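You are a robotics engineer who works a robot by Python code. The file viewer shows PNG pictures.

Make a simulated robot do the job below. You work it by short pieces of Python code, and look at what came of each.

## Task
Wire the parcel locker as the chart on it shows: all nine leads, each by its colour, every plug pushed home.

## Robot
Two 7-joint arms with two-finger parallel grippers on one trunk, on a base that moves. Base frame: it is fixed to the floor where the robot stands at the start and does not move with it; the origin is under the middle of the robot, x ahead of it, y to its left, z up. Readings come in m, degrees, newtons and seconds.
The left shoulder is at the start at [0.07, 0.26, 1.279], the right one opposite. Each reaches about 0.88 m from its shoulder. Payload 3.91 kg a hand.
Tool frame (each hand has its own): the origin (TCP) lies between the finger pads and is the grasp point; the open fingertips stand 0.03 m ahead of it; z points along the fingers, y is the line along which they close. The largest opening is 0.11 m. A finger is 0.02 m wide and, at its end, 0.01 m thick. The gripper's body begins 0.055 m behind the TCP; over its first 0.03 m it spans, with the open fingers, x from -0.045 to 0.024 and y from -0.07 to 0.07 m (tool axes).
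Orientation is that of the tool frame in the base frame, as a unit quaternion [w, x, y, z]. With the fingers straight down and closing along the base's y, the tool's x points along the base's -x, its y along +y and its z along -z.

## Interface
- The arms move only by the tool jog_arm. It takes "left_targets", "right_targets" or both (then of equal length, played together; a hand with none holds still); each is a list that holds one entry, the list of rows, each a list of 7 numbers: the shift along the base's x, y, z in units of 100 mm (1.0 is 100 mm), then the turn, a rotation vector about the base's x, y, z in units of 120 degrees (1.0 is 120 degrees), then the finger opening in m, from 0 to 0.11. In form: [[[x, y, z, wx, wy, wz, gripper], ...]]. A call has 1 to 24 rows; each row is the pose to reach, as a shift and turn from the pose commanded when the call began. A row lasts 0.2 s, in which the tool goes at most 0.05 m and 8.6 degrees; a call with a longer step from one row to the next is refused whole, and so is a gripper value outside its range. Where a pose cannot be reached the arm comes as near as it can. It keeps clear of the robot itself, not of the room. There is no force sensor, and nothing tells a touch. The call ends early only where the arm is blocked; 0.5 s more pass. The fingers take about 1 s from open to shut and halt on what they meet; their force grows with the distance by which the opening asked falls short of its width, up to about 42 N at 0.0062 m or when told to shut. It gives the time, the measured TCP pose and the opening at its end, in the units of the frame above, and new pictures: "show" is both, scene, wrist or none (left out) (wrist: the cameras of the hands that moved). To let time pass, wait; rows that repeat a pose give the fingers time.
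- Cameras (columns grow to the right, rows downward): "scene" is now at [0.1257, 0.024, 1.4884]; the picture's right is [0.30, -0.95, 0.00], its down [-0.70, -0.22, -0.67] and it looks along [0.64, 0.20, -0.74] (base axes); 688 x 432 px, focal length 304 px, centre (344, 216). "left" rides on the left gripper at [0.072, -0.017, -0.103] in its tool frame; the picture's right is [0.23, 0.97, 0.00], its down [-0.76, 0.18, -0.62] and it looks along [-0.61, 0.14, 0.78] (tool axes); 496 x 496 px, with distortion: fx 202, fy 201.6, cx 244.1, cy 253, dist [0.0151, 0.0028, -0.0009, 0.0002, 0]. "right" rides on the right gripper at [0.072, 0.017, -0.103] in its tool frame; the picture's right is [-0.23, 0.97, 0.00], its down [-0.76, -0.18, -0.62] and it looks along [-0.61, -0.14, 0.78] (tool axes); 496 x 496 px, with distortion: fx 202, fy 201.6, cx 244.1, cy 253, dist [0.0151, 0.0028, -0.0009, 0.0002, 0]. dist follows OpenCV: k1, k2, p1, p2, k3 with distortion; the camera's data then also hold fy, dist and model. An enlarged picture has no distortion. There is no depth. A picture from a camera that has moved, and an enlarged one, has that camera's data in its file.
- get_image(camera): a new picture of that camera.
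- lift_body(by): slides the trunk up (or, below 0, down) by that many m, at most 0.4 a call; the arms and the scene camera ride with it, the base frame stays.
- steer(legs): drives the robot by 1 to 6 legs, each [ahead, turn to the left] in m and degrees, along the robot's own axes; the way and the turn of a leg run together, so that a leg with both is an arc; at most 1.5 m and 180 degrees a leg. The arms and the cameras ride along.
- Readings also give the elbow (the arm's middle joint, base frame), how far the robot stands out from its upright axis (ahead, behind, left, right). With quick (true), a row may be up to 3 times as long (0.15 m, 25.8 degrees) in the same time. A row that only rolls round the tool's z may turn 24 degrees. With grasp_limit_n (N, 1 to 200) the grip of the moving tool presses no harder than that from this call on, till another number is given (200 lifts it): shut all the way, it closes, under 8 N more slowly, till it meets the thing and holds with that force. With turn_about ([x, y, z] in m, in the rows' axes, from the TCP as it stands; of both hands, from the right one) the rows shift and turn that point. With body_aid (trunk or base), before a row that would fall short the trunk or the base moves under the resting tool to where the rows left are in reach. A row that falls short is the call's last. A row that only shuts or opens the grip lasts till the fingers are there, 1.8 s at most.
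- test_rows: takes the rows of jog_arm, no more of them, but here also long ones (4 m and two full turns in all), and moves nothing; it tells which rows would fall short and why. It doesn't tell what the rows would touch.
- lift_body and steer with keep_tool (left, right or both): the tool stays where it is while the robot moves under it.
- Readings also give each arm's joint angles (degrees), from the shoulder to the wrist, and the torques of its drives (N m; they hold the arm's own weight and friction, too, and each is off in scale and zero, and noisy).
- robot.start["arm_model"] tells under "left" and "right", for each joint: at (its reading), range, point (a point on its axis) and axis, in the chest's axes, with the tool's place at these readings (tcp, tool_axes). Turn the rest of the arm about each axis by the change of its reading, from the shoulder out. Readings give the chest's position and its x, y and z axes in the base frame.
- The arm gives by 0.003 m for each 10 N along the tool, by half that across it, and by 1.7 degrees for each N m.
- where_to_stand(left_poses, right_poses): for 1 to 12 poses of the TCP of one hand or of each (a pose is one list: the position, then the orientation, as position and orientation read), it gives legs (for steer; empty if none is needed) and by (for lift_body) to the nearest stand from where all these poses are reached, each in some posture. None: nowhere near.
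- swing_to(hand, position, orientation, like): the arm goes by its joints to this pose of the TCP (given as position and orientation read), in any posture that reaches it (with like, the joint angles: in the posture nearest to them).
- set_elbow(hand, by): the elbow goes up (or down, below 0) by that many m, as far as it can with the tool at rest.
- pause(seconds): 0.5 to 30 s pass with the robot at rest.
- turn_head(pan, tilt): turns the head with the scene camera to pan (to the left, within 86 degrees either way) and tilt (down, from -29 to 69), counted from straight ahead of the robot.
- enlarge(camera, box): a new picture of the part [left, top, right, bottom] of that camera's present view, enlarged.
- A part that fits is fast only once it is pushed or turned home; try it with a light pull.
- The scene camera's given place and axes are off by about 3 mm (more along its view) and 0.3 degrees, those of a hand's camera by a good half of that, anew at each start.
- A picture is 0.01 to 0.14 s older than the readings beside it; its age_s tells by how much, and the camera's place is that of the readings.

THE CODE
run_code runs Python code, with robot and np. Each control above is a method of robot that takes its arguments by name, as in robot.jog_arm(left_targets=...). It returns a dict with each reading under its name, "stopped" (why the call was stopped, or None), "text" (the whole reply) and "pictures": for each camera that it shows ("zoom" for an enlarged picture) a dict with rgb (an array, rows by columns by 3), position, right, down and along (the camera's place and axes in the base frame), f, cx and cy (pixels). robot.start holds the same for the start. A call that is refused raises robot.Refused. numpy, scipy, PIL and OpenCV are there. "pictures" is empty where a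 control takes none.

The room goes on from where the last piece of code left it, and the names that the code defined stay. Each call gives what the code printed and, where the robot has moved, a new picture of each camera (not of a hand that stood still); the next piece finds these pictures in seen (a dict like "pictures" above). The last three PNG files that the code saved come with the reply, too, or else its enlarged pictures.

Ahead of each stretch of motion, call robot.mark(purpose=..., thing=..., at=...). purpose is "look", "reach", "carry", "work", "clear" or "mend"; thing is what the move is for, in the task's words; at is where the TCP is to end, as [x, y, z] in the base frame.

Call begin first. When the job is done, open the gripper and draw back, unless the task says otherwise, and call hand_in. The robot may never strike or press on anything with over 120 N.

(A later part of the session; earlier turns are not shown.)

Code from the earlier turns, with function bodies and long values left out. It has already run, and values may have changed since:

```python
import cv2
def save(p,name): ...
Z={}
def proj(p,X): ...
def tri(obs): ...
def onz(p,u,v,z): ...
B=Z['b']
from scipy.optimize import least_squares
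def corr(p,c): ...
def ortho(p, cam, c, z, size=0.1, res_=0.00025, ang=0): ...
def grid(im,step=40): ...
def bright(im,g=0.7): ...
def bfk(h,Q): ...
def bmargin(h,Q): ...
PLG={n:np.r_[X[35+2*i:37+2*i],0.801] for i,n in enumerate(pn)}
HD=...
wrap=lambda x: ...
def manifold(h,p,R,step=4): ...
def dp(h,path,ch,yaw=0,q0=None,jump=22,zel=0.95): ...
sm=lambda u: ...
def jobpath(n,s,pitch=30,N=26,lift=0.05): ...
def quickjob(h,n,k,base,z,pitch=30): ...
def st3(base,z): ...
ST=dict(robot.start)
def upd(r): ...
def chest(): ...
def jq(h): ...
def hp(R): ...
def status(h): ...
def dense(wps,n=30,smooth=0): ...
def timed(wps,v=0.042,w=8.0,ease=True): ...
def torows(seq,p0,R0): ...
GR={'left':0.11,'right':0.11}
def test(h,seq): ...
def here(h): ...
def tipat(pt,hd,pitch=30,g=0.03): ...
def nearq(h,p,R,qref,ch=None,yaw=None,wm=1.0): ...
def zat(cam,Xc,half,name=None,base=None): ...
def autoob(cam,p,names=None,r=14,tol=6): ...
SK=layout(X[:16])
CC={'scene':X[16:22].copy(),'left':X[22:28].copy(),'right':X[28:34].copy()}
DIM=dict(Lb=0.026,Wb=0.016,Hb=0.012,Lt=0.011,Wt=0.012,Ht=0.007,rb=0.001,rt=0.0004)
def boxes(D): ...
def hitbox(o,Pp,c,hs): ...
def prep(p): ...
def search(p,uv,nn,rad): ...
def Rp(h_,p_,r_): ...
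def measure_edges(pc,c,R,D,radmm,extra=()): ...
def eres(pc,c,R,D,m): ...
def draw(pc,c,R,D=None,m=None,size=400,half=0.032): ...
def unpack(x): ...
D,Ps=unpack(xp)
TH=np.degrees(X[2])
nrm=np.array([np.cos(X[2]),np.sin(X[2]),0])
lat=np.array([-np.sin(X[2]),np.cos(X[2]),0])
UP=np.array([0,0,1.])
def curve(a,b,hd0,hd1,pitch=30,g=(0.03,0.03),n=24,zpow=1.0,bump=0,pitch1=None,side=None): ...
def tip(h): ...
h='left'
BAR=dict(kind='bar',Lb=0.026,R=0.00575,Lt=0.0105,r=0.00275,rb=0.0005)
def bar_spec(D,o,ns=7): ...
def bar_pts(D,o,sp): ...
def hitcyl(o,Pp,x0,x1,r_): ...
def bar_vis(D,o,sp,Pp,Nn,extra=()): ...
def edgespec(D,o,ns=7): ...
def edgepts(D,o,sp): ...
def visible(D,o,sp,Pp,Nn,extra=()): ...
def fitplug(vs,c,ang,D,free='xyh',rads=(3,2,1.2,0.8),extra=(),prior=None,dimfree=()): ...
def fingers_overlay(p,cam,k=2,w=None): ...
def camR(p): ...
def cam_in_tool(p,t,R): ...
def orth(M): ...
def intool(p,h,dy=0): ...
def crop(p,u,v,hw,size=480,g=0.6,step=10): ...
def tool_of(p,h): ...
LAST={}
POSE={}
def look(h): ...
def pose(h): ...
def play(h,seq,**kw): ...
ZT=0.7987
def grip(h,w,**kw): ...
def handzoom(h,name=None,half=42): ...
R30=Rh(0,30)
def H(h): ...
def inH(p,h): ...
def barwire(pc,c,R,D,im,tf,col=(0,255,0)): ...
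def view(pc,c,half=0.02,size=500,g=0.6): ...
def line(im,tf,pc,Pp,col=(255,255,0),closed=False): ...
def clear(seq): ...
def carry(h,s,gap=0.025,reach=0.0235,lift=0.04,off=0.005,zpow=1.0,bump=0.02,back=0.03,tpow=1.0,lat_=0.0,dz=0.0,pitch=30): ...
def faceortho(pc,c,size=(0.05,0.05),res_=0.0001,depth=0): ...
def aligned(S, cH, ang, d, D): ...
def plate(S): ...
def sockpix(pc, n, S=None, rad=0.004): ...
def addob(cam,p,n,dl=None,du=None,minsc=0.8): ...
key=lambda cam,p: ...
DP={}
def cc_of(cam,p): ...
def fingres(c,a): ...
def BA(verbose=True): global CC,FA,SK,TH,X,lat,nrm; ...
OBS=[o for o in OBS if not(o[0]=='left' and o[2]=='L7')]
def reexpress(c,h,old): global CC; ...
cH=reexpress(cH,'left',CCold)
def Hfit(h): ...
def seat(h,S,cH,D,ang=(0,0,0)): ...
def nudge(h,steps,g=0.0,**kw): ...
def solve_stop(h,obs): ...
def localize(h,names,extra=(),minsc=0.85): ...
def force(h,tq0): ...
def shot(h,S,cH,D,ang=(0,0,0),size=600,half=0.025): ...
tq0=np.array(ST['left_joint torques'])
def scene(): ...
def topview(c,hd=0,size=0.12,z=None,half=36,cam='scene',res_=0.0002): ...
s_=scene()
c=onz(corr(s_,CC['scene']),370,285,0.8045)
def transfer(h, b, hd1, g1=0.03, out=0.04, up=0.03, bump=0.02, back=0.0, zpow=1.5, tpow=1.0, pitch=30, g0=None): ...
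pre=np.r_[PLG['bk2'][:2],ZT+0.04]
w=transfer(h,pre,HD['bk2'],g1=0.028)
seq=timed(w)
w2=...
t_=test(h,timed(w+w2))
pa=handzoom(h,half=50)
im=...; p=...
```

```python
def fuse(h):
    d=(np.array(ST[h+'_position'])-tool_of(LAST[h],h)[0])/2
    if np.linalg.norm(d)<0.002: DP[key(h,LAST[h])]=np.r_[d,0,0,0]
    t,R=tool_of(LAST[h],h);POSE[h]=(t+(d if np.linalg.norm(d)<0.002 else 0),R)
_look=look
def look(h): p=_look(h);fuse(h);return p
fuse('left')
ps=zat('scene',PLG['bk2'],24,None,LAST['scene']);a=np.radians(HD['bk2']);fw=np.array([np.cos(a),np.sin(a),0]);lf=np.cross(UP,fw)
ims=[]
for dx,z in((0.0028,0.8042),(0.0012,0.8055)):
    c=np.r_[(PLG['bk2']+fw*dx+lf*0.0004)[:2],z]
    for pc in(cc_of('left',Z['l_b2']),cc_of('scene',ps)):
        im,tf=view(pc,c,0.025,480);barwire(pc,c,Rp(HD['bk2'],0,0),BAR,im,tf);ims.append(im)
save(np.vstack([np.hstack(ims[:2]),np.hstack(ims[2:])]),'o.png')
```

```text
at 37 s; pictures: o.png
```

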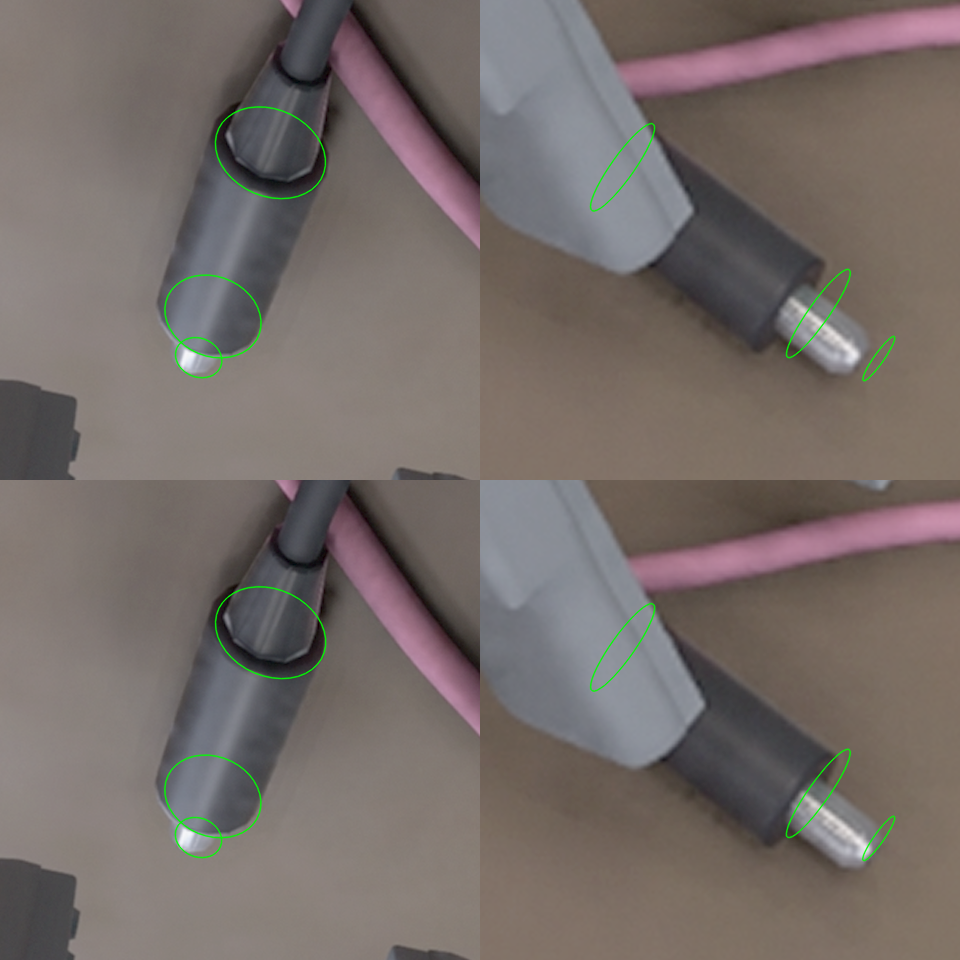

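```python
def fitplug(vs,c,ang,D,free='xyh',rads=(3,2,1.2,0.8),extra=(),prior=None,dimfree=(),camf=None):
    camf=camf or (lambda cam,p:cc_of(cam,p))
    x=np.r_[c,ang,[D[k] for k in dimfree]].astype(float);idx=['xyzhpr'.index(k) for k in free]+list(range(6,6+len(dimfree)));x00=x.copy()
    sc=np.r_[1e-3,1e-3,1e-3,1,1,1,[1e-3]*len(dimfree)];pcs=[]
    for cam,p in vs: prep(p);pcs.append(camf(cam,p))
    def un(x): D_=dict(D);D_.update(zip(dimfree,x[6:]));return x[:3],Rp(*x[3:6]),D_
    for rad in rads:
        ms=[measure_edges(pc,*un(x),rad,extra) for pc in pcs];xb=x.copy()
        def rr(y):
            z=xb.copy();z[idx]+=y*sc[idx];out=[eres(pc,*un(z),m) for pc,m in zip(pcs,ms)]
            out.append((z[idx]-x00[idx])/sc[idx]/(np.array(prior) if prior is not None else 10));return np.concatenate(out)
        f=least_squares(rr,np.zeros(len(idx)),loss='cauchy',max_nfev=15);x[idx]+=f.x*sc[idx]
    sd=np.sqrt(np.diag(np.linalg.inv(f.jac.T@f.jac)))
    return x,np.hstack([draw(pc,*un(x),m) for pc,m in zip(pcs,ms)]),(round(float(np.median(abs(f.fun))),2),len(f.fun),sd.round(2))
DIM.update(Wt=0.012,Ht=0.008,Lt=0.0118)
ims=[]
for n in('pk2','pk1','o2','o1'):
    x,im,q=fitplug([('left',Z['l_po']),('scene',B)],np.r_[Ps[n][0][:2],0.805],[HD[n],0,0],DIM,'xyzh',dimfree=('Lb','Wb','Hb','Lt','Ht'),prior=[5,5,5,5,1,1,1,1,.3]);print(n,x[:4],x[6:]*1000,q,'table',x[2]-x[8]/2);ims.append(im)
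    PLG[n]=x[:3].copy();HD[n]=x[3]
save(np.vstack([np.hstack(ims[:2]),np.hstack(ims[2:])]),'o.png')
c1,c2,c3=[cc_of(c_,Z[n_]) for c_,n_ in(('left','l_bk2'),('left','l_bk'),('scene','s_bk'))]
print('rear centre',tri([(c1,195.5,146),(c2,261,195),(c3,290.3,200.5)]))
print('front centre',tri([(c1,166,229),(c2,170,198.5),(c3,297.5,251)]))
```

```text
pk2 [  0.4588   0.2521   0.8056 122.0745] [25.7977 16.1452 12.0989 11.133   7.9642] (0.21, 119, array([0.05, 0.06, 0.11, 0.18, 0.14, 0.07, 0.35, 0.13, 0.21])) table 0.799523314280082
pk1 [  0.4916   0.274    0.8056 117.8303] [25.7364 15.7466 12.9089 11.3386  8.1092] (0.28, 111, array([0.06, 0.07, 0.12, 0.15, 0.17, 0.12, 0.38, 0.12, 0.2 ])) table 0.799148702461408
o2 [  0.5468   0.2624   0.8058 103.2217] [25.5727 15.5428 12.7491 11.5358  8.1855] (0.4, 108, array([0.1 , 0.07, 0.11, 0.3 , 0.16, 0.18, 0.24, 0.13, 0.21])) table 0.7994097341502313
o1 [  0.5843   0.2717   0.8058 102.3528] [25.5368 15.5506 12.6007 11.6146  8.0922] (0.4, 105, array([0.11, 0.06, 0.11, 0.28, 0.15, 0.18, 0.2 , 0.12, 0.15])) table 0.7994683602107279
rear centre (array([0.5277, 0.0566, 0.8048]), [0.00023164133938661973, 0.0006311416375480263, 0.000526297363539518])
front centre (array([0.5046, 0.0464, 0.804 ]), [0.00019227024732043835, 0.00023935327676495428, 0.00012990931155053875])
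at 37 s; pictures: o.png
```

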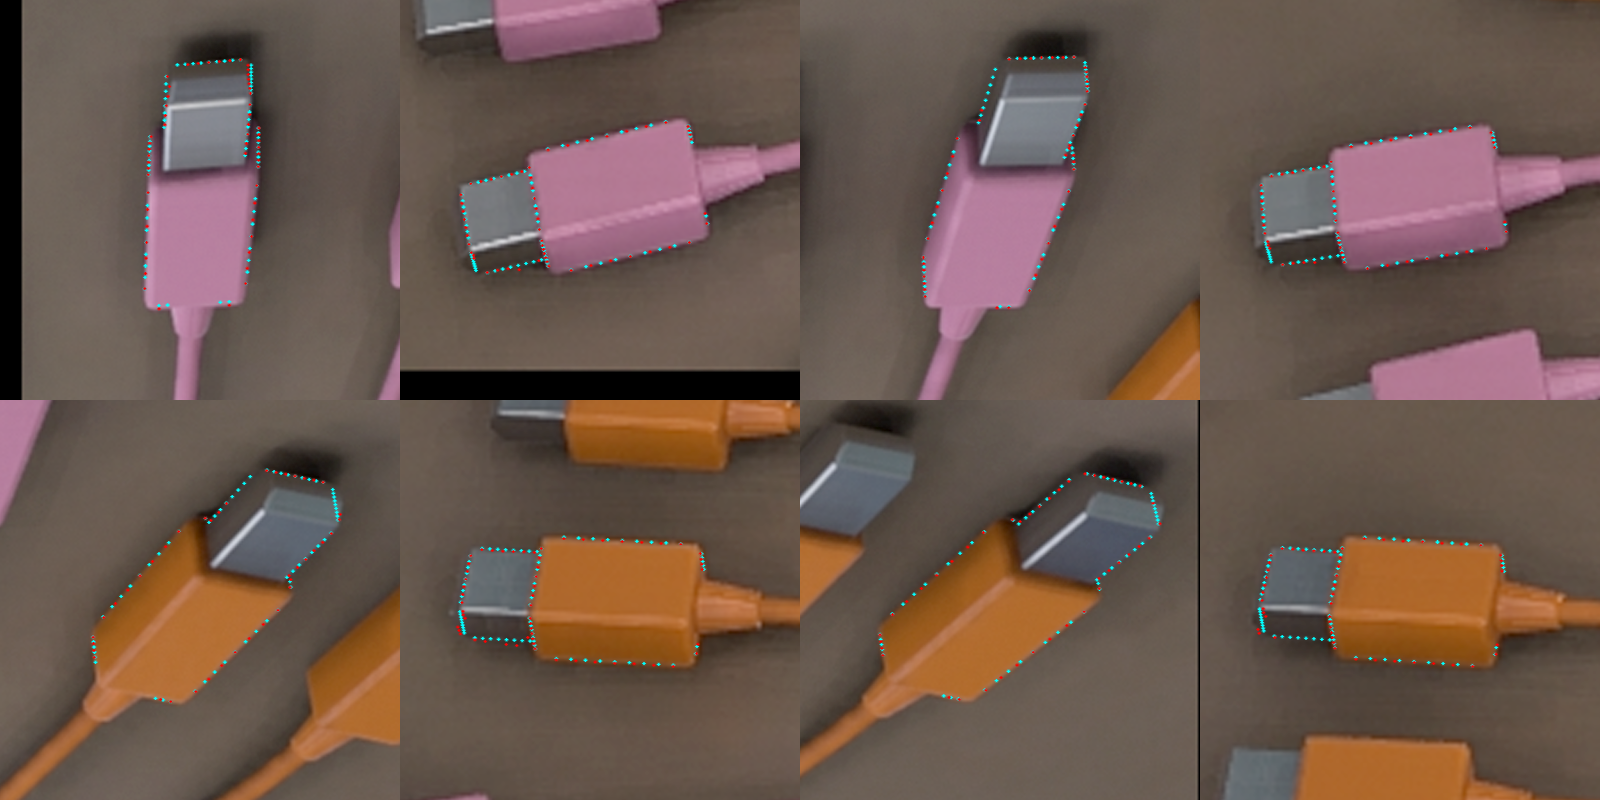

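```python
ZT=0.7995;DIM.update(Lb=0.0258,Wb=0.016,Hb=0.0123,Lt=0.0114,Wt=0.012,Ht=0.008);BAR.update(R=0.0057,Lt=0.0098)
c=np.r_[(PLG['bk2']+fw*0.0002+lf*0.0006)[:2],0.806];hd=-110.5
w=[here(h),tipat(c+fw*0.006+UP*0.012,hd,g=0.02),tipat(c+fw*0.006+UP*0.001,hd,g=0.018),tipat(c+fw*0.0012,hd,g=0.018)]
play(h,timed(w,v=0.014));status(h)
pg=handzoom(h,'l_g');pc=inH(pg,h);cH=np.array([-0.0012,0,0.0]);im,tf=view(pc,cH,0.02,700);barwire(pc,cH,np.eye(3),BAR,im,tf)
scene();ps=cc_of('scene',zat('scene',c,24,None,LAST['scene']));o,RH=H(h);im2,tf=view(ps,o,0.03,700);barwire(ps,o+RH@cH,RH,BAR,im2,tf);t,R=pose(h)
for s in(1,-1): line(im2,tf,ps,t+np.array([[-0.01,s*0.01,0.0],[-0.01,s*0.01,0.03],[0.01,s*0.01,0.03],[0.01,s*0.01,0.0]])@R.T)
save(np.hstack([im,im2]),'o.png')
```

```text
err mm fwd/left/up: cam [-1.5  0.6 -0.3] reading [-1.8 -0.4  0.1] rot [ 0.23  0.28 -0.44] w 0.0185
left tcp [0.5493 0.0844 0.8317] tip [0.5441 0.0705 0.8057] head/pitch/roll [-110.95   29.72    0.23] w 0.0185 q [45.0, 31.4, -81.5, 67.8, -49.7, 1.3, 14.6] chest [ 0.0585 -0.0068  1.4243] -12.09 t 39.4
at 39 s; pictures: scene, left, o.png
```

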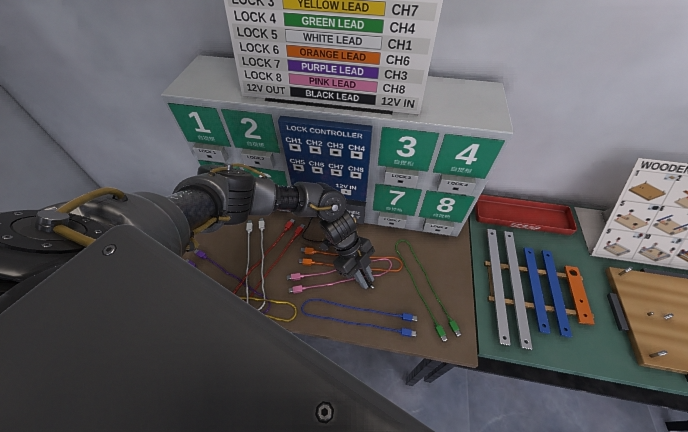

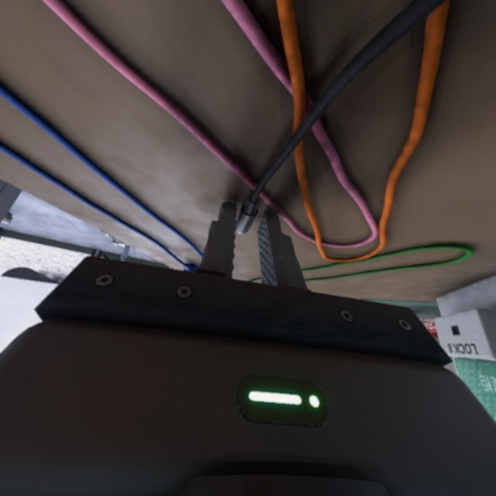

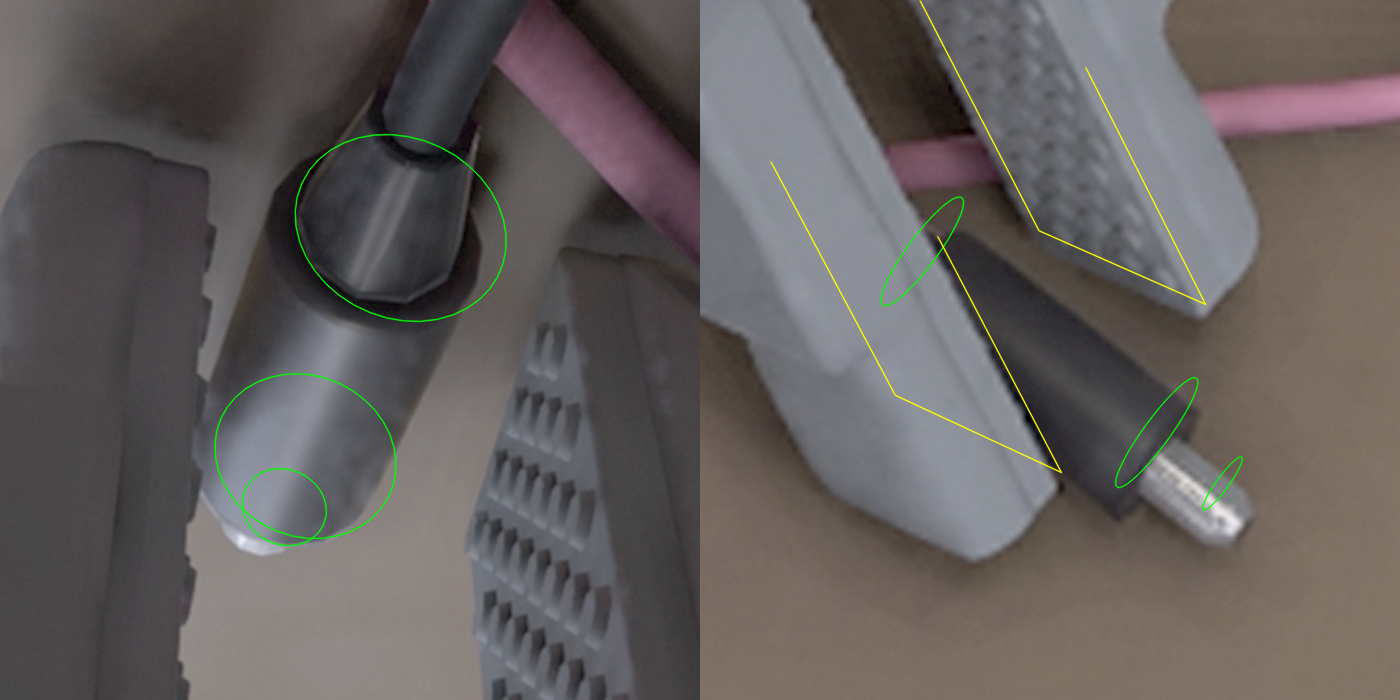

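```python
grip(h,0.0);pg2=handzoom(h,'l_g2')
seq=timed(carry(h,'IN',off=0.007,gap=0.02,zpow=1.3,bump=0.01,back=0.02));print(len(seq),clear(seq));t_=test(h,seq+[tipat(SK['IN']-0.005*nrm,TH)]);print(t_)
if 'every row' in t_ and ST['left_gripper_width']>0.009:
    robot.mark(purpose="carry",thing="black lead to 12V IN",at=seq[-1][0].tolist())
    r=play(h,seq);status(h)
    p=handzoom(h,'l_s',45);ims=[];cH=np.array([0.0,0,0.0])
    for nm in('l_g2','l_s'):
        pc=inH(Z[nm],'left');im,tf=view(pc,cH,0.016,600);barwire(pc,cH,np.eye(3),BAR,im,tf);ims.append(im)
    ims.append(grid(bright(faceortho(cc_of(h,p),SK['IN'],(0.03,0.03),0.00005)),100))
    save(np.hstack(ims),'o.png')
```

```text
w 0.0101 t 40.0
17 hand clears face 47 mm, table 80 mm
every row is in reach
  err mm fwd/left/up: cam [-1.5  0.5  0. ] reading [-1.5  1.6 -0.2] rot [-0.45 -0.13  0.1 ] w 0.0102
left tcp [0.6546 0.1809 0.9969] tip [0.6695 0.1831 0.971 ] head/pitch/roll [ 9.24 30.13 -0.45] w 0.0102 q [45.6, 38.7, -58.0, 100.1, -81.2, -60.8, 153.3] chest [ 0.0594 -0.0059  1.4224] -12.08 t 43.9
at 44 s; pictures: scene, left, o.png
```

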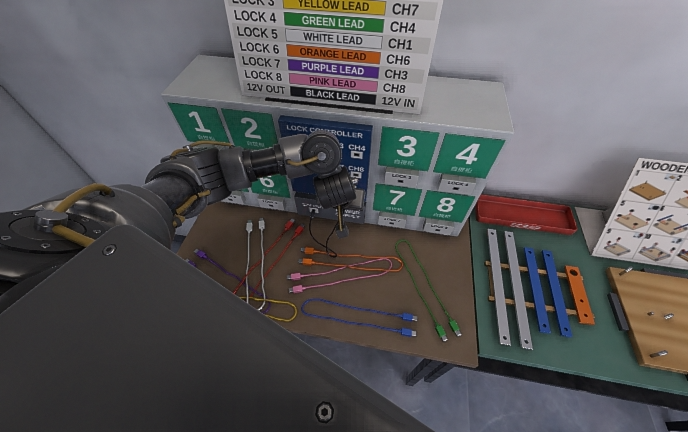

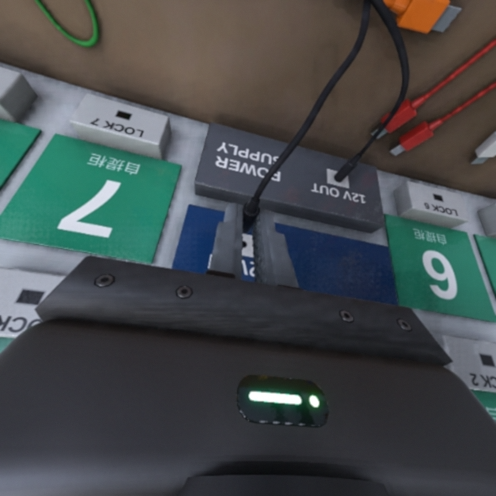

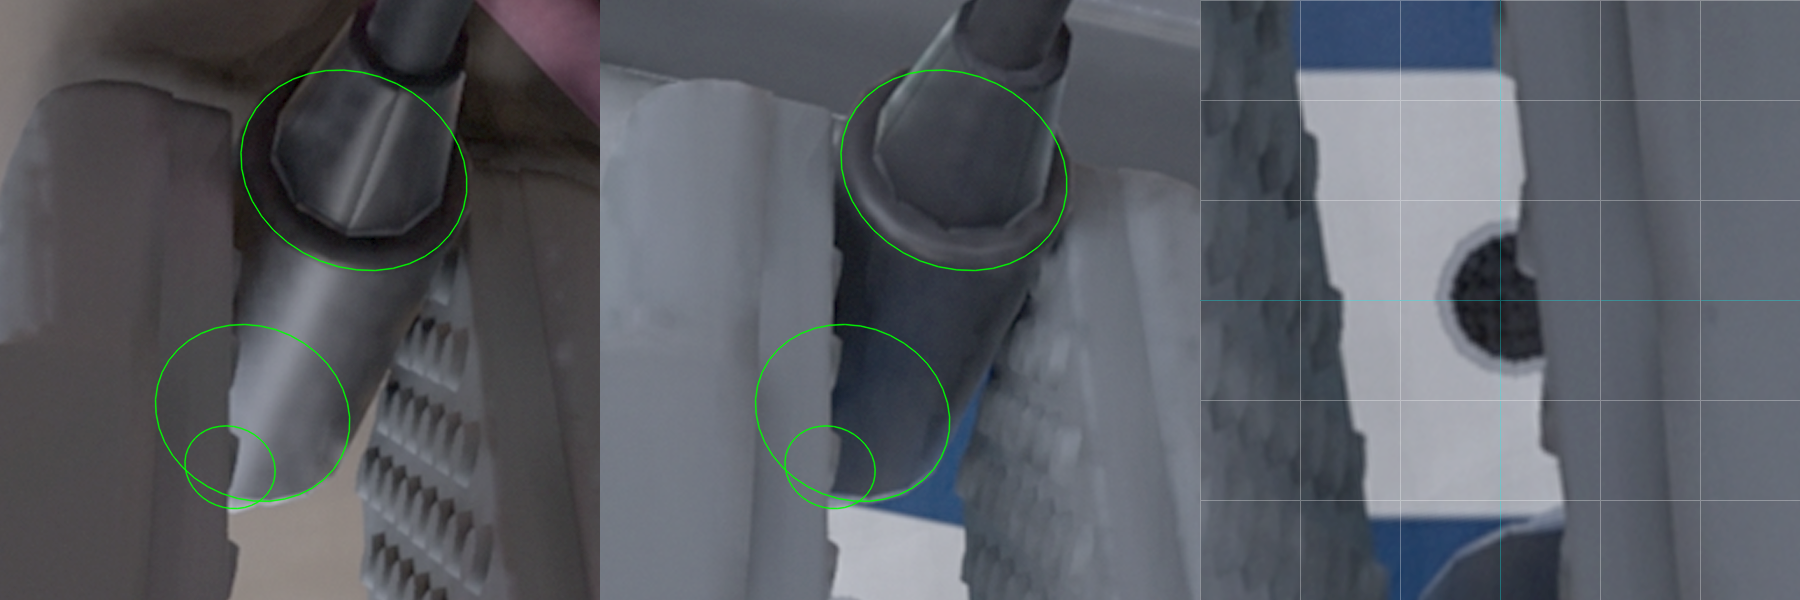

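```python
uv=proj(cc_of(h,Z['l_s']),SK['IN']-lat*0.00075+UP*0.00033);OBS.append((h,Z['l_s'],'IN',*uv))
localize(h,['L7','L6','L3','L2'],extra=[(Z['l_s'],SK['IN'],uv)])
cH=np.array([0,0,-0.00005]);ang=(0,-0.5,0)
gap,el,eu=seat(h,SK['IN'],cH,BAR,ang)
def goalign(h,S,cH,D,ang,d,v=0.012,usepitch=True):
    o,RH=Hfit(h);p0=o-0.03*(RH@R30)[:,2];POSE[h]=(p0,RH@R30)
    tg=aligned(S,cH,ang,d,D);mid=aligned(S,cH,ang,d+0.005,D)
    return play(h,timed([here(h),mid,tg],v=v))
robot.mark(purpose="work",thing="black plug into 12V IN",at=aligned(SK['IN'],cH,ang,0,BAR)[0].tolist())
goalign(h,SK['IN'],cH,BAR,ang,BAR['Lt']+0.003)
localize(h,['L7','L6','L3','L2']);seat(h,SK['IN'],cH,BAR,ang)
save(shot(h,SK['IN'],cH,BAR,ang,size=800),'o.png')
```

```text
left L7 score 0.97 left/up [-2.51  0.25] size [12.97  8.91]
   left L6 score 0.97 left/up [-2.   -0.08] size [12.86  8.88]
   left L3 score 0.91 left/up [-2.02  0.82] size [13.06  9.05]
  stop offset [ 0.02  1.64 -0.66  1.95 -0.02  0.86] res [-0.2 -0.8  0.3  0.4  0.2  0.2 -0.2 -0.1]
  shoulder gap 32.0 | tip left -5.81 up -0.08 mm | yaw/pitch/roll [ 0.15 -0.65 -0.34] torques [18.89, 5.21, 7.59, 2.75, 0.35, -0.39, 0.16]
  err mm fwd/left/up: cam [-0.9 -1.1 -0.1] reading [-0.6 -1.2 -0.5] rot [0.1  0.3  0.14] w 0.0102
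   left L7 score 0.98 left/up [-0.47  0.11] size [13.01  8.92]
   left L6 score 0.96 left/up [0.98 0.24] size [12.91  8.88]
  stop offset [ 0.55  0.14 -0.86 -0.26  0.02  0.02] res [ 0.1  0.  -0.1 -0.2]
  shoulder gap 13.6 | tip left -0.91 up -0.79 mm | yaw/pitch/roll [0.14 0.31 0.09] torques [19.49, 5.45, 7.61, 2.86, 0.58, -0.51, 0.07]
at 45 s; pictures: scene, left, o.png
```

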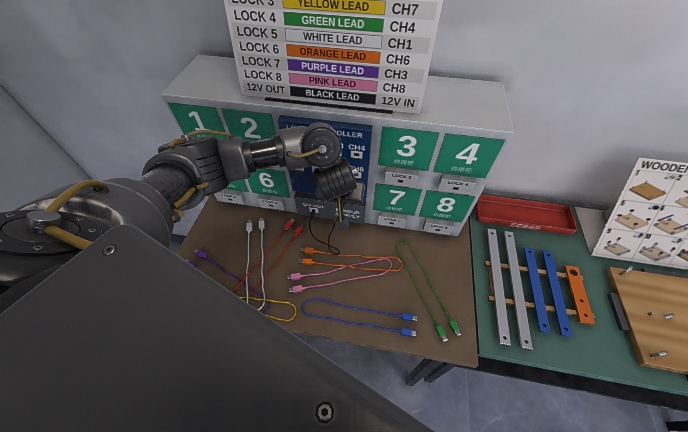

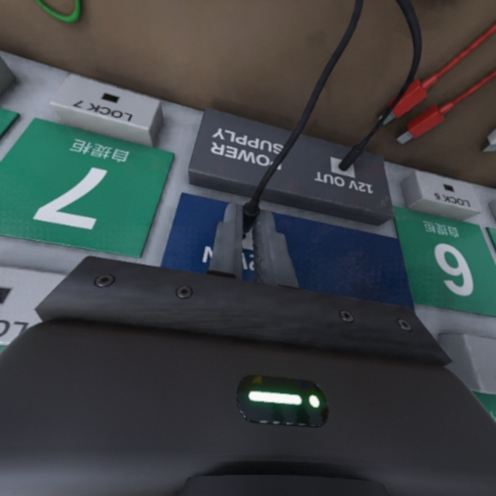

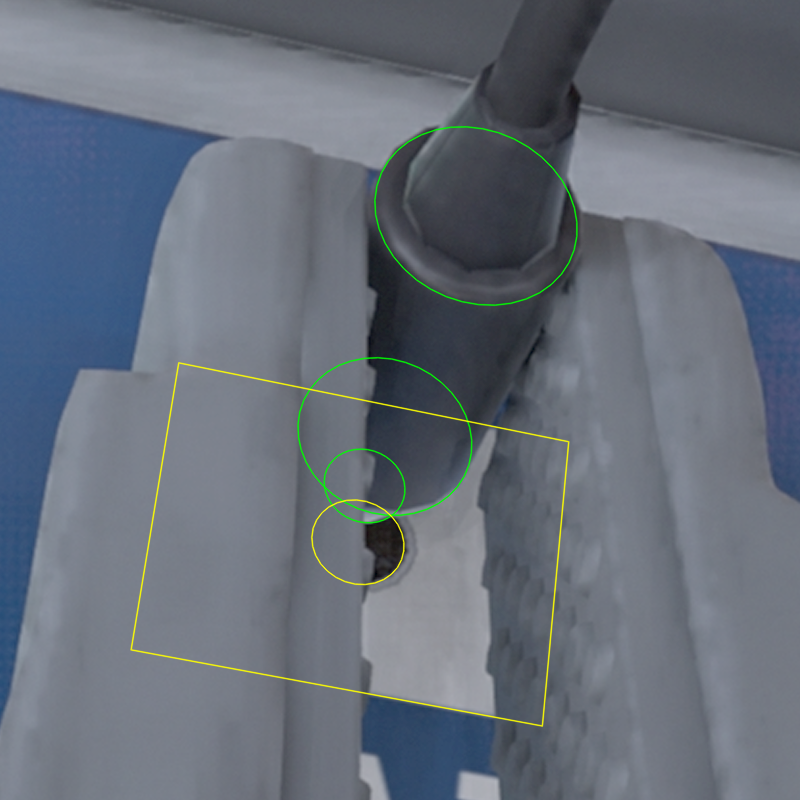

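```python
def press(h,gap,el,eu,over=8.0,sag=0.7,step=3.5):
    gap,el,eu=gap*1000,el*1000,eu*1000;tot=gap+over;xs=np.r_[0.8,np.linspace(0.8,tot,int(np.ceil(tot/step))+1)[1:]]
    return nudge(h,[(round(float(x),2),round(-el,2),round(float(-eu-sag*np.clip((x-gap+7)/(over+7),0,1)),2)) for x in xs])
tq0=np.array(ST['left_joint torques']);g0=seat(h,SK['IN'],cH,BAR,ang)
press(h,*g0)
localize(h,['L7','L6']);g1=seat(h,SK['IN'],cH,BAR,ang);print('force',force(h,tq0))
save(shot(h,SK['IN'],cH,BAR,ang,size=800),'o.png')
```

```text
shoulder gap 13.6 | tip left -0.91 up -0.79 mm | yaw/pitch/roll [0.14 0.31 0.09] torques [19.49, 5.45, 7.61, 2.86, 0.58, -0.51, 0.07]
  moved fwd/left/up [15.1  0.5  1.5] asked (21.64, np.float64(0.91), 0.09) w 0.0101 
   left L7 score 0.98 left/up [-1.46  1.14] size [12.97  8.9 ]
   left L6 score 0.97 left/up [-1.31  0.6 ] size [12.87  8.87]
  stop offset [-0.19  1.4  -0.89  0.58  0.31 -0.33] res [ 0.3 -0.3 -0.1  0.1]
  shoulder gap -0.5 | tip left 0.38 up -0.02 mm | yaw/pitch/roll [-0.07  1.05  0.21] torques [26.49, 8.32, 11.46, 1.03, 2.19, -2.64, 0.09]
force [14.2 -0.1  1.9]
at 47 s; pictures: scene, right, left, o.png
```

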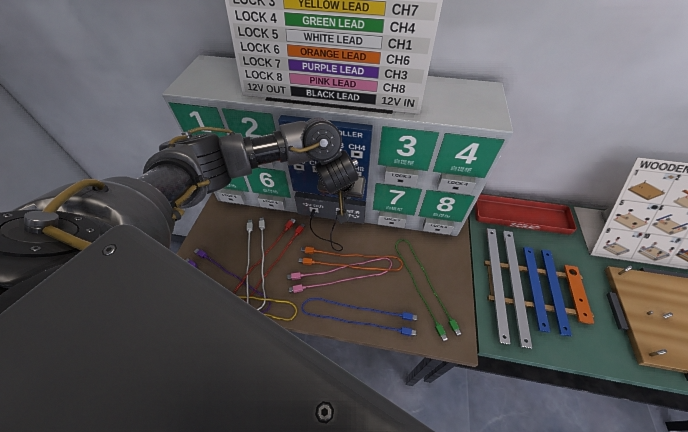

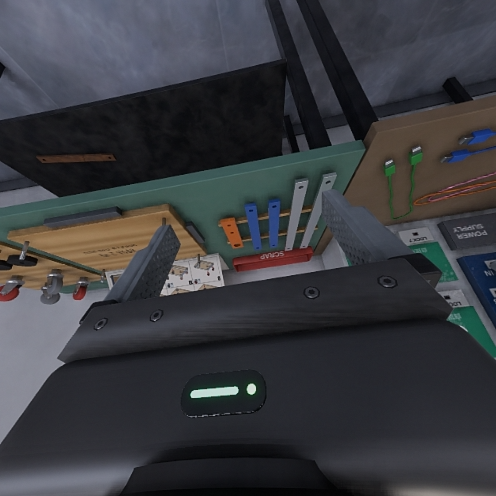

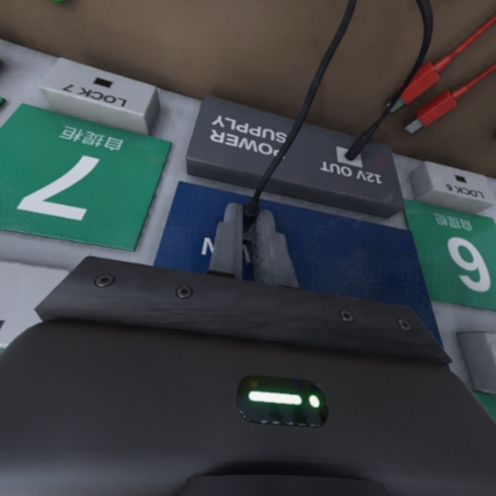

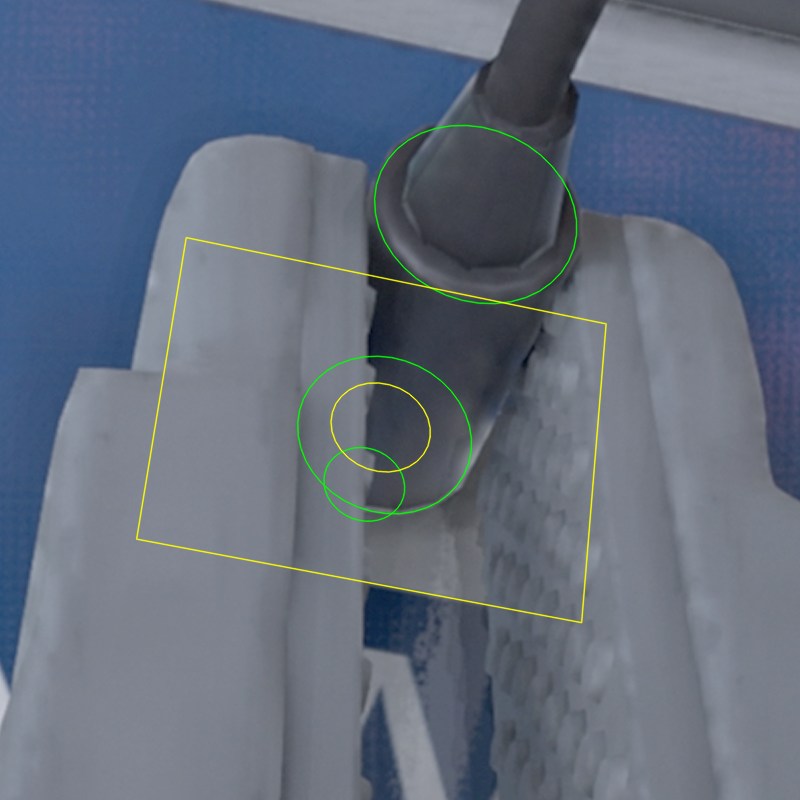

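```python
def pull(h,lag=8.0,extra=3.0,sag=0.7):
    t=lag+extra;return nudge(h,[(-0.45*t,0,sag*0.5),(-0.82*t,0,sag),(-t,0,sag)])
robot.mark(purpose="work",thing="black plug in 12V IN: light pull",at=(pose(h)[0]-0.001*nrm).tolist())
pull(h,7.5)
localize(h,['L7','L6']);g1=seat(h,SK['IN'],cH,BAR,ang);print('force',force(h,tq0))
for n,k in[('o1','L6'),('o2','L6')]:
    for yw in(-12,-5,3,10):
        v,i,tr=dp('left',jobpath(n,k),np.array([0.058,-0.006,1.423]),yw);print(n,k,yw,round(v), None if v<0 else np.degrees(tr[[0,2,-1]]).round(0).tolist())
```

```text
moved fwd/left/up [-0.3  0.5 -0.5] asked (-10.5, 0, 0.7) w 0.0101 
   left L7 score 0.98 left/up [0.35 1.51] size [12.91  8.85]
   left L6 score 0.97 left/up [-0.26  0.81] size [12.88  8.85]
  stop offset [-0.29  0.03 -0.72  0.31  0.33 -0.78] res [ 0.2 -0.3 -0.1  0.1]
  shoulder gap -0.4 | tip left 0.22 up 0.00 mm | yaw/pitch/roll [0.23 0.29 0.11] torques [18.91, 5.46, 7.67, 4.22, 0.5, -0.25, 0.19]
force [-5.6  1.2  4.4]
o1 L6 -12 7 [[19.0, 16.0, -27.0, 67.0, 4.0, -99.0, 128.0], [17.0, 18.0, -24.0, 78.0, 2.0, -108.0, 128.0], [5.0, 50.0, -20.0, 80.0, -31.0, -37.0, 80.0]]
o1 L6 -5 9 [[25.0, 11.0, -34.0, 59.0, 3.0, -96.0, 128.0], [24.0, 13.0, -32.0, 71.0, 1.0, -106.0, 128.0], [20.0, 47.0, -35.0, 75.0, -32.0, -37.0, 80.0]]
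o1 L6 3 15 [[34.0, -4.0, -40.0, 35.0, 41.0, -84.0, 92.0], [34.0, 2.0, -51.0, 50.0, 51.0, -100.0, 86.0], [26.0, 34.0, -30.0, 67.0, -33.0, -42.0, 64.0]]
o1 L6 10 16 [[42.0, -7.0, -46.0, 25.0, -8.0, -81.0, 136.0], [38.0, -2.0, -42.0, 47.0, -11.0, -96.0, 136.0], [43.0, 31.0, -61.0, 58.0, -32.0, -32.0, 80.0]]
o2 L6 -12 4 [[14.0, 17.0, -28.0, 75.0, 4.0, -102.0, 132.0], [13.0, 18.0, -25.0, 86.0, 1.0, -111.0, 132.0], [5.0, 50.0, -20.0, 80.0, -31.0, -37.0, 80.0]]
o2 L6 -5 5 [[20.0, 12.0, -35.0, 68.0, 2.0, -100.0, 132.0], [19.0, 14.0, -32.0, 79.0, -0.0, -110.0, 132.0], [20.0, 47.0, -35.0, 75.0, -32.0, -37.0, 80.0]]
o2 L6 3 8 [[27.0, 6.0, -42.0, 57.0, 1.0, -97.0, 132.0], [26.0, 8.0, -39.0, 70.0, -2.0, -107.0, 132.0], [32.0, 38.0, -45.0, 67.0, -33.0, -37.0, 76.0]]
o2 L6 10 15 [[33.0, -7.0, -48.0, 38.0, 35.0, -88.0, 100.0], [35.0, -5.0, -58.0, 46.0, 59.0, -100.0, 81.0], [34.0, 26.0, -37.0, 58.0, -32.0, -40.0, 60.0]]
at 48 s; pictures: scene, right, 155_zoom.png, 156_zoom.png
```

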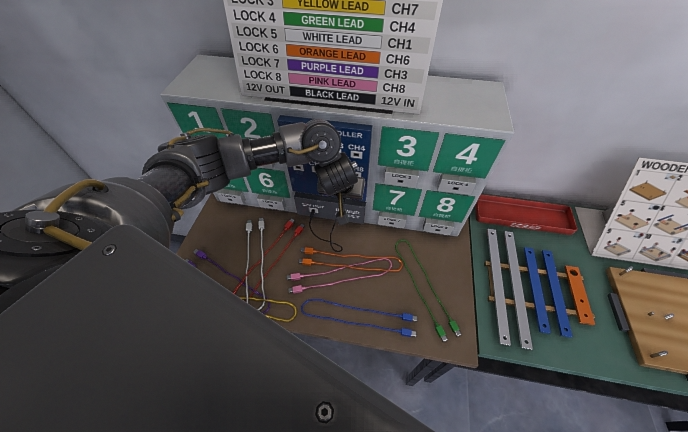

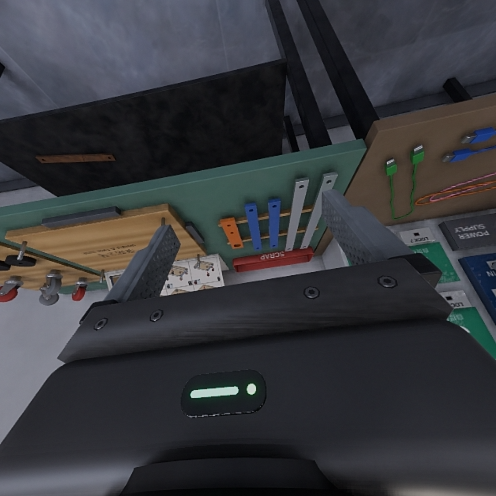

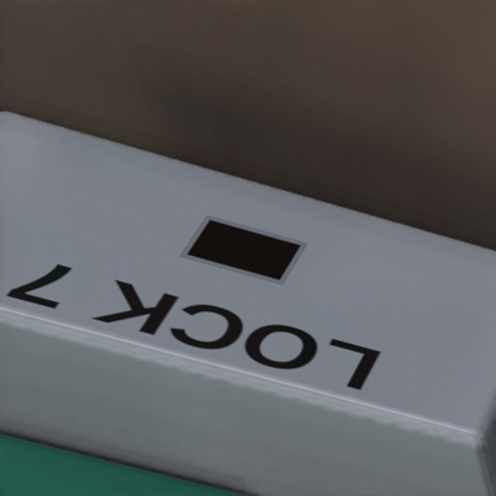

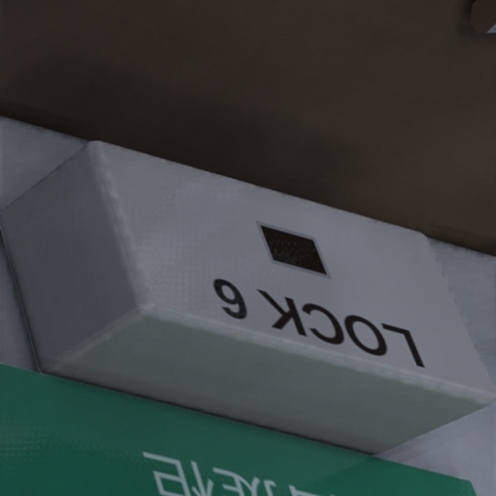

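```python
hov=np.array([0.54,0.24,0.95])
robot.mark(purpose="clear",thing="black plug in 12V IN",at=tipat(hov,35)[0].tolist())
grip(h,0.028);pa=handzoom(h,half=50)
w=transfer(h,hov,35,g1=0.036,out=0.05,up=0.015,bump=0.0);seq=timed(w);print(len(seq),clear(seq));t_=test(h,seq);print(t_)
if 'every row' in t_:
    play(h,seq);status(h)
    robot.mark(purpose="reach",thing="orange lead",at=tipat(hov,35)[0].tolist())
    r=upd(robot.steer(legs=[[0,22]],keep_tool='left'));print(r['text']);look('left');look('right');status(h)
    p=zat('left',(0.6,0.26,0.82),110,None,LAST['left'])
    save(np.hstack([bright(pa['rgb']),bright(p['rgb'])]),'o.png')
```

```text
w 0.0281 t 48.5
6 hand clears face 35 mm, table 204 mm
left hand would fall short: row 2, 3, 4, 5, 6 (row 2: joint 5, 7 at its end (1 is at the shoulder); short by 0.006 m and 0.0 degrees; another posture of the arm reaches the last pose; with body_aid the robot looks for a place from which the rows are in reach)
at 49 s; pictures: scene, left, 160_zoom.png
```

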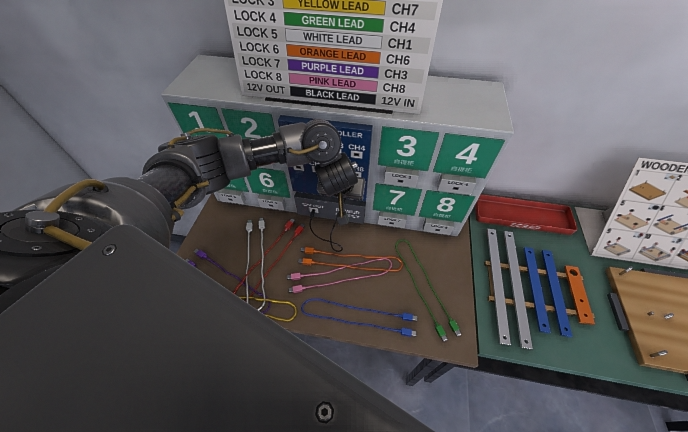

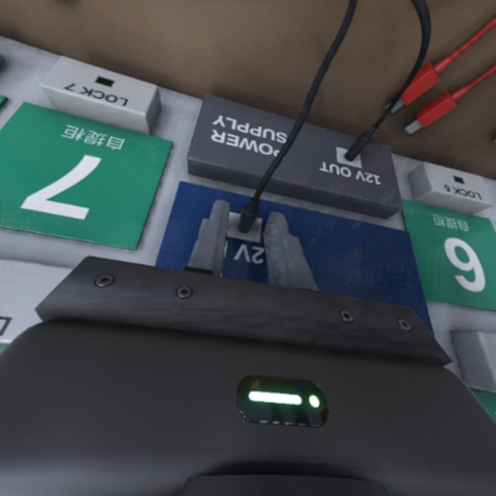

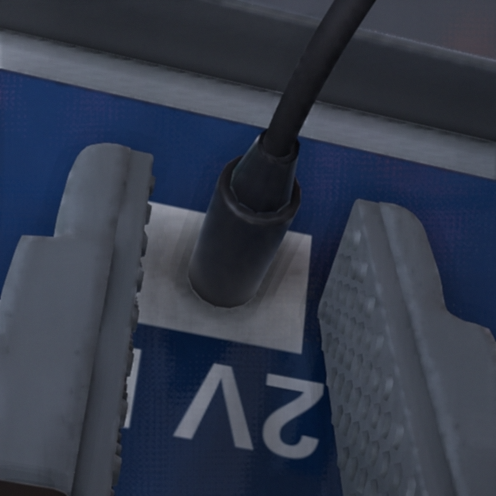

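```python
def showman(h,p=None,R=None,ch=None,yaw=None,k=14):
    if p is None: p,R=pose(h)
    if ch is None: ch,yaw=chest()
    Rb=Rp(yaw,0,0);Q=manifold(h,Rb.T@(p-ch),Rb.T@R,3)
    if not len(Q): print('none');return
    el=bfk(h,Q)[2][:,3]@Rb.T+ch;o=np.argsort(Q[:,6])
    for i in o[np.linspace(0,len(o)-1,k).astype(int)]: print('  ',np.degrees(Q[i]).round(0),'m',bmargin(h,Q[i:i+1]).round(0),'elb',el[i].round(3))
print(ST['left_joint angles'],ST['left_elbow']);showman('left')
```

```text
[49.7, 39.8, -61.3, 94.3, -74.6, -56.0, 146.2] [0.4659, 0.3986, 1.2364]
   [ 32. -22.  26.  94.  77. -58. -85.] m [1.] elb [0.359 0.063 1.133]
   [ 27. -13.  11.  92.  84. -67. -76.] m [0.] elb [0.354 0.113 1.106]
   [ 21.   9. -21.  94.  75. -87. -34.] m [9.] elb [0.351 0.247 1.083]
   [ 19.  11. -20.  97.  57. -88. -16.] m [27.] elb [0.338 0.266 1.078]
   [ 16.  13. -15. 100.  31. -88.   5.] m [27.] elb [0.323 0.278 1.073]
   [ 15.  12. -10. 101.   8. -88.  23.] m [27.] elb [0.316 0.283 1.071]
   [ 15.  12.  -4. 100. -16. -88.  41.] m [27.] elb [0.318 0.283 1.071]
   [ 17.  12.   1.  99. -42. -88.  62.] m [27.] elb [0.331 0.281 1.076]
   [ 20.  12.   3.  96. -63. -87.  80.] m [21.] elb [0.348 0.282 1.085]
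   [ 23.  14.   2.  94. -78. -86.  97.] m [6.] elb [0.368 0.289 1.096]
   [ 41.  36. -45.  93. -80. -62. 139.] m [4.] elb [0.445 0.387 1.197]
   [ 54.  41. -69.  95. -72. -53. 149.] m [12.] elb [0.475 0.402 1.252]
   [ 68.  42. -93.  96. -63. -46. 158.] m [14.] elb [0.503 0.397 1.308]
   [  85.   36. -124.   98.  -50.  -37.  170.] m [2.] elb [0.535 0.363 1.379]
at 49 s; pictures: none, as the robot has not moved
```

```python
r=upd(robot.set_elbow(hand='left',by=-0.165));look(h);status(h);print(ST['left_elbow']);print([l for l in r['text'].split('\n') if not l.startswith(('left_','right_'))])
w=transfer(h,hov,35,g1=0.036,out=0.05,up=0.015,bump=0.0);seq=timed(w);print(len(seq),clear(seq));t_=test(h,seq);print(t_)
```

```text
left tcp [0.6849 0.1922 0.9977] tip [0.6993 0.1946 0.9715] head/pitch/roll [ 9.41 29.05  0.04] w 0.0281 q [36.3, 32.8, -35.3, 92.4, -82.4, -66.5, 133.7] chest [ 0.0587 -0.0063  1.4246] -12.09 t 49.7
[0.4307, 0.3738, 1.1754]
['time_s: 49.7', 'left hand out of reach, approached as far as the arm can: row 1', 'trunk travel left (down, up): [-0.933, 0.007]', 'robot x, y, heading: [0.0588, -0.0072, -12.1]', 'stands out: [0.6, 0.284, 0.533, 0.707]', 'chest position: [0.0587, -0.0063, 1.4246]', 'chest axes: [[0.9778, -0.2095, 0.0], [0.2095, 0.9778, 0.0003], [-0.0001, -0.0002, 1.0]]', 'head pan, tilt: [32.0, 54.0]']
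6 hand clears face 34 mm, table 204 mm
left hand would fall short: row 2, 3, 4, 5, 6 (row 2: joint 5, 7 at its end (1 is at the shoulder); short by 0.006 m and 0.0 degrees; another posture of the arm reaches the last pose; with body_aid the robot looks for a place from which the rows are in reach)
at 50 s; pictures: scene
```

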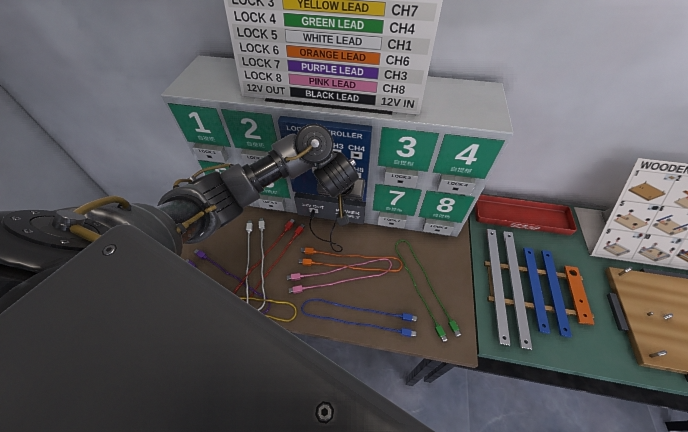

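```python
for hov,hd in[((0.58,0.22,0.95),-5),((0.58,0.22,0.95),5),((0.57,0.25,0.93),9),((0.56,0.27,0.92),15)]:
    hov=np.array(hov);w=transfer(h,hov,hd,g1=0.036,out=0.04,up=0.008,bump=0.0,zpow=1.3,tpow=0.6);seq=timed(w);print(hov,hd,len(seq),clear(seq),test(h,seq)[:150])
    v,i,tr=dp(h,[s[:2] for s in seq],*chest());print(v)
    showman(h,*seq[-1][:2],ch=chest()[0],yaw=10,k=8)
```

```text
[0.58 0.22 0.95] -5 5 hand clears face 33 mm, table 204 mm every row is in reach
20.708290757091632
   [ 13. -22.  -5.  98.  65. -73. -79.] m [1.] elb [0.216 0.136 1.092]
   [ 10. -10. -16. 100.  46. -80. -46.] m [13.] elb [0.188 0.203 1.065]
   [  9.  -3. -15. 102.   7. -81.  -7.] m [20.] elb [0.172 0.247 1.056]
   [ 12.   2. -12. 101. -37. -80.  35.] m [25.] elb [0.187 0.287 1.061]
   [ 20.  10. -20.  98. -63. -75.  71.] m [21.] elb [0.224 0.345 1.082]
   [ 35.  23. -48.  98. -65. -63. 101.] m [19.] elb [0.277 0.426 1.144]
   [ 63.  28. -94. 100. -50. -48. 128.] m [34.] elb [0.36  0.466 1.266]
   [  92.    9. -147.  102.  -23.  -36.  158.] m [0.] elb [0.446 0.371 1.411]
[0.58 0.22 0.95] 5 5 hand clears face 33 mm, table 204 mm every row is in reach
24.409688407347183
   [ 13. -22. -10.  97.  70. -68. -70.] m [1.] elb [0.215 0.138 1.091]
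   [ 13.  -5. -28.  98.  62. -78. -40.] m [18.] elb [0.203 0.231 1.066]
   [ 13.   4. -31. 101.  28. -82.  -1.] m [27.] elb [0.188 0.29  1.061]
   [ 14.   8. -26. 102. -19. -83.  41.] m [31.] elb [0.193 0.321 1.066]
   [ 21.  12. -27.  99. -56. -80.  80.] m [28.] elb [0.229 0.351 1.086]
   [ 34.  20. -46.  97. -71. -70. 113.] m [13.] elb [0.283 0.405 1.136]
   [ 58.  25. -86.  98. -62. -55. 140.] m [22.] elb [0.359 0.446 1.24 ]
   [  88.   10. -138.  101.  -37.  -39.  170.] m [2.] elb [0.444 0.372 1.391]
[0.57 0.25 0.93] 9 6 hand clears face 32 mm, table 184 mm every row is in reach
24.108399149213756
   [ 11. -23.  -2.  97.  61. -65. -65.] m [0.] elb [0.202 0.133 1.088]
   [ 10.  -7. -21.  98.  55. -74. -37.] m [16.] elb [0.182 0.223 1.061]
   [ 10.   5. -28. 101.  25. -79.   2.] m [28.] elb [0.169 0.297 1.057]
   [ 12.  11. -27. 101. -13. -80.  41.] m [34.] elb [0.177 0.341 1.066]
   [ 20.  17. -31.  99. -47. -77.  80.] m [37.] elb [0.214 0.384 1.09 ]
   [ 35.  25. -52.  97. -61. -68. 113.] m [23.] elb [0.271 0.436 1.145]
   [ 58.  28. -90.  98. -56. -55. 140.] m [28.] elb [0.346 0.463 1.241]
   [  86.   13. -139.  100.  -36.  -41.  170.] m [2.] elb [0.436 0.391 1.374]
[0.56 0.27 0.92] 15 6 hand clears face 34 mm, table 174 mm every row is in reach
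23.956132859099494
   [ 10. -23.  -0.  97.  60. -62. -61.] m [0.] elb [0.196 0.133 1.086]
   [  9.  -4. -22.  98.  56. -73. -31.] m [19.] elb [0.175 0.238 1.057]
   [ 10.   7. -31. 100.  34. -78.   2.] m [30.] elb [0.165 0.309 1.057]
   [ 12.  15. -31. 101.  -3. -80.  41.] m [35.] elb [0.168 0.358 1.068]
   [ 19.  20. -34.  99. -42. -78.  83.] m [37.] elb [0.204 0.399 1.092]
   [ 32.  26. -50.  97. -59. -71. 115.] m [25.] elb [0.255 0.44  1.137]
   [ 54.  30. -85.  98. -59. -59. 143.] m [25.] elb [0.33  0.468 1.224]
   [  80.   19. -129.   99.  -44.  -46.  170.] m [2.] elb [0.415 0.423 1.34 ]
at 50 s; pictures: scene
```

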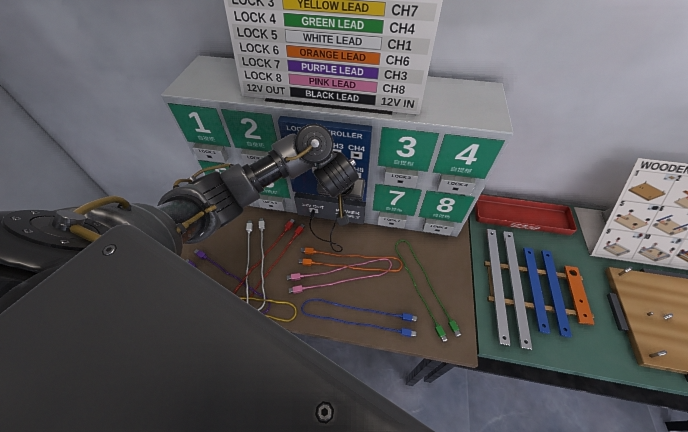

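```python
hov=np.array([0.555,0.27,0.92])
w=transfer(h,hov,15,g1=0.036,out=0.055,up=0.008,bump=0.0,zpow=1.3,tpow=2);seq=timed(w);t_=test(h,seq);print(t_)
if 'every row' in t_:
    robot.mark(purpose="clear",thing="black plug in 12V IN",at=seq[-1][0].tolist())
    play(h,seq);status(h)
    robot.mark(purpose="reach",thing="orange lead",at=seq[-1][0].tolist())
    r=upd(robot.steer(legs=[[0,22]],keep_tool='left'));print(r['text']);look('left');look('right');status(h)
    p=zat('left',(0.62,0.26,0.82),130,None,LAST['left']);scene();ps=zat('scene',(0.6,0.25,0.83),60,None,LAST['scene'])
    save(np.hstack([bright(p['rgb']),cv2.resize(bright(ps['rgb']),(790,496))]),'o.png')
```

```text
every row is in reach
  err mm fwd/left/up: cam [-2.6 -1.   0.3] reading [-2.3 -0.4  0.6] rot [ 0.17 -0.18 -0.12] w 0.0366
left tcp [0.5383 0.2645 0.9463] tip [0.5528 0.2684 0.9204] head/pitch/roll [14.88 30.18  0.17] w 0.0366 q [45.8, 54.0, -85.4, 116.6, -61.6, -66.0, 164.8] chest [ 0.0592 -0.006   1.4234] -12.09 t 51.3
time_s: 55.4
left_position: [0.5372, 0.2665, 0.9468]
left_orientation: [0.258, -0.129, 0.957, 0.036]
left_gripper_width: 0.0366
left_joint angles: [54.7, 29.6, -86.7, 99.3, -60.4, -59.7, 146.6]
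left_joint torques: [19.57, 2.08, 7.14, 2.86, 0.58, -0.33, 0.16]
left_elbow: [0.3305, 0.4713, 1.2263]
right_position: [0.4891, -0.3554, 1.0187]
right_orientation: [0.246, -0.291, 0.921, 0.079]
right_gripper_width: 0.1098
right_joint angles: [6.2, 84.1, -46.8, 125.9, -24.8, -26.3, 80.3]
right_joint torques: [4.67, 16.93, 7.05, 1.15, 0.99, -0.24, 0.18]
right_elbow: [0.2673, -0.6137, 1.3636]
trunk travel left (down, up): [-0.932, 0.008]
robot x, y, heading: [0.0567, -0.0047, 10.2]
stands out: [0.545, 0.284, 0.486, 0.707]
chest position: [0.0589, -0.0061, 1.4219]
chest axes: [[0.9841, 0.1775, -0.0001], [-0.1775, 0.9841, 0.0001], [0.0001, -0.0001, 1.0]]
head pan, tilt: [32.0, 54.0]
left tcp [0.5371 0.2667 0.9462] tip [0.5517 0.2707 0.9203] head/pitch/roll [15.21 30.24 -0.  ] w 0.0366 q [54.7, 29.6, -86.7, 99.3, -60.4, -59.7, 146.6] chest [ 0.0589 -0.0061  1.4219] 10.22 t 55.4
at 55 s; pictures: scene, right, left, o.png
```

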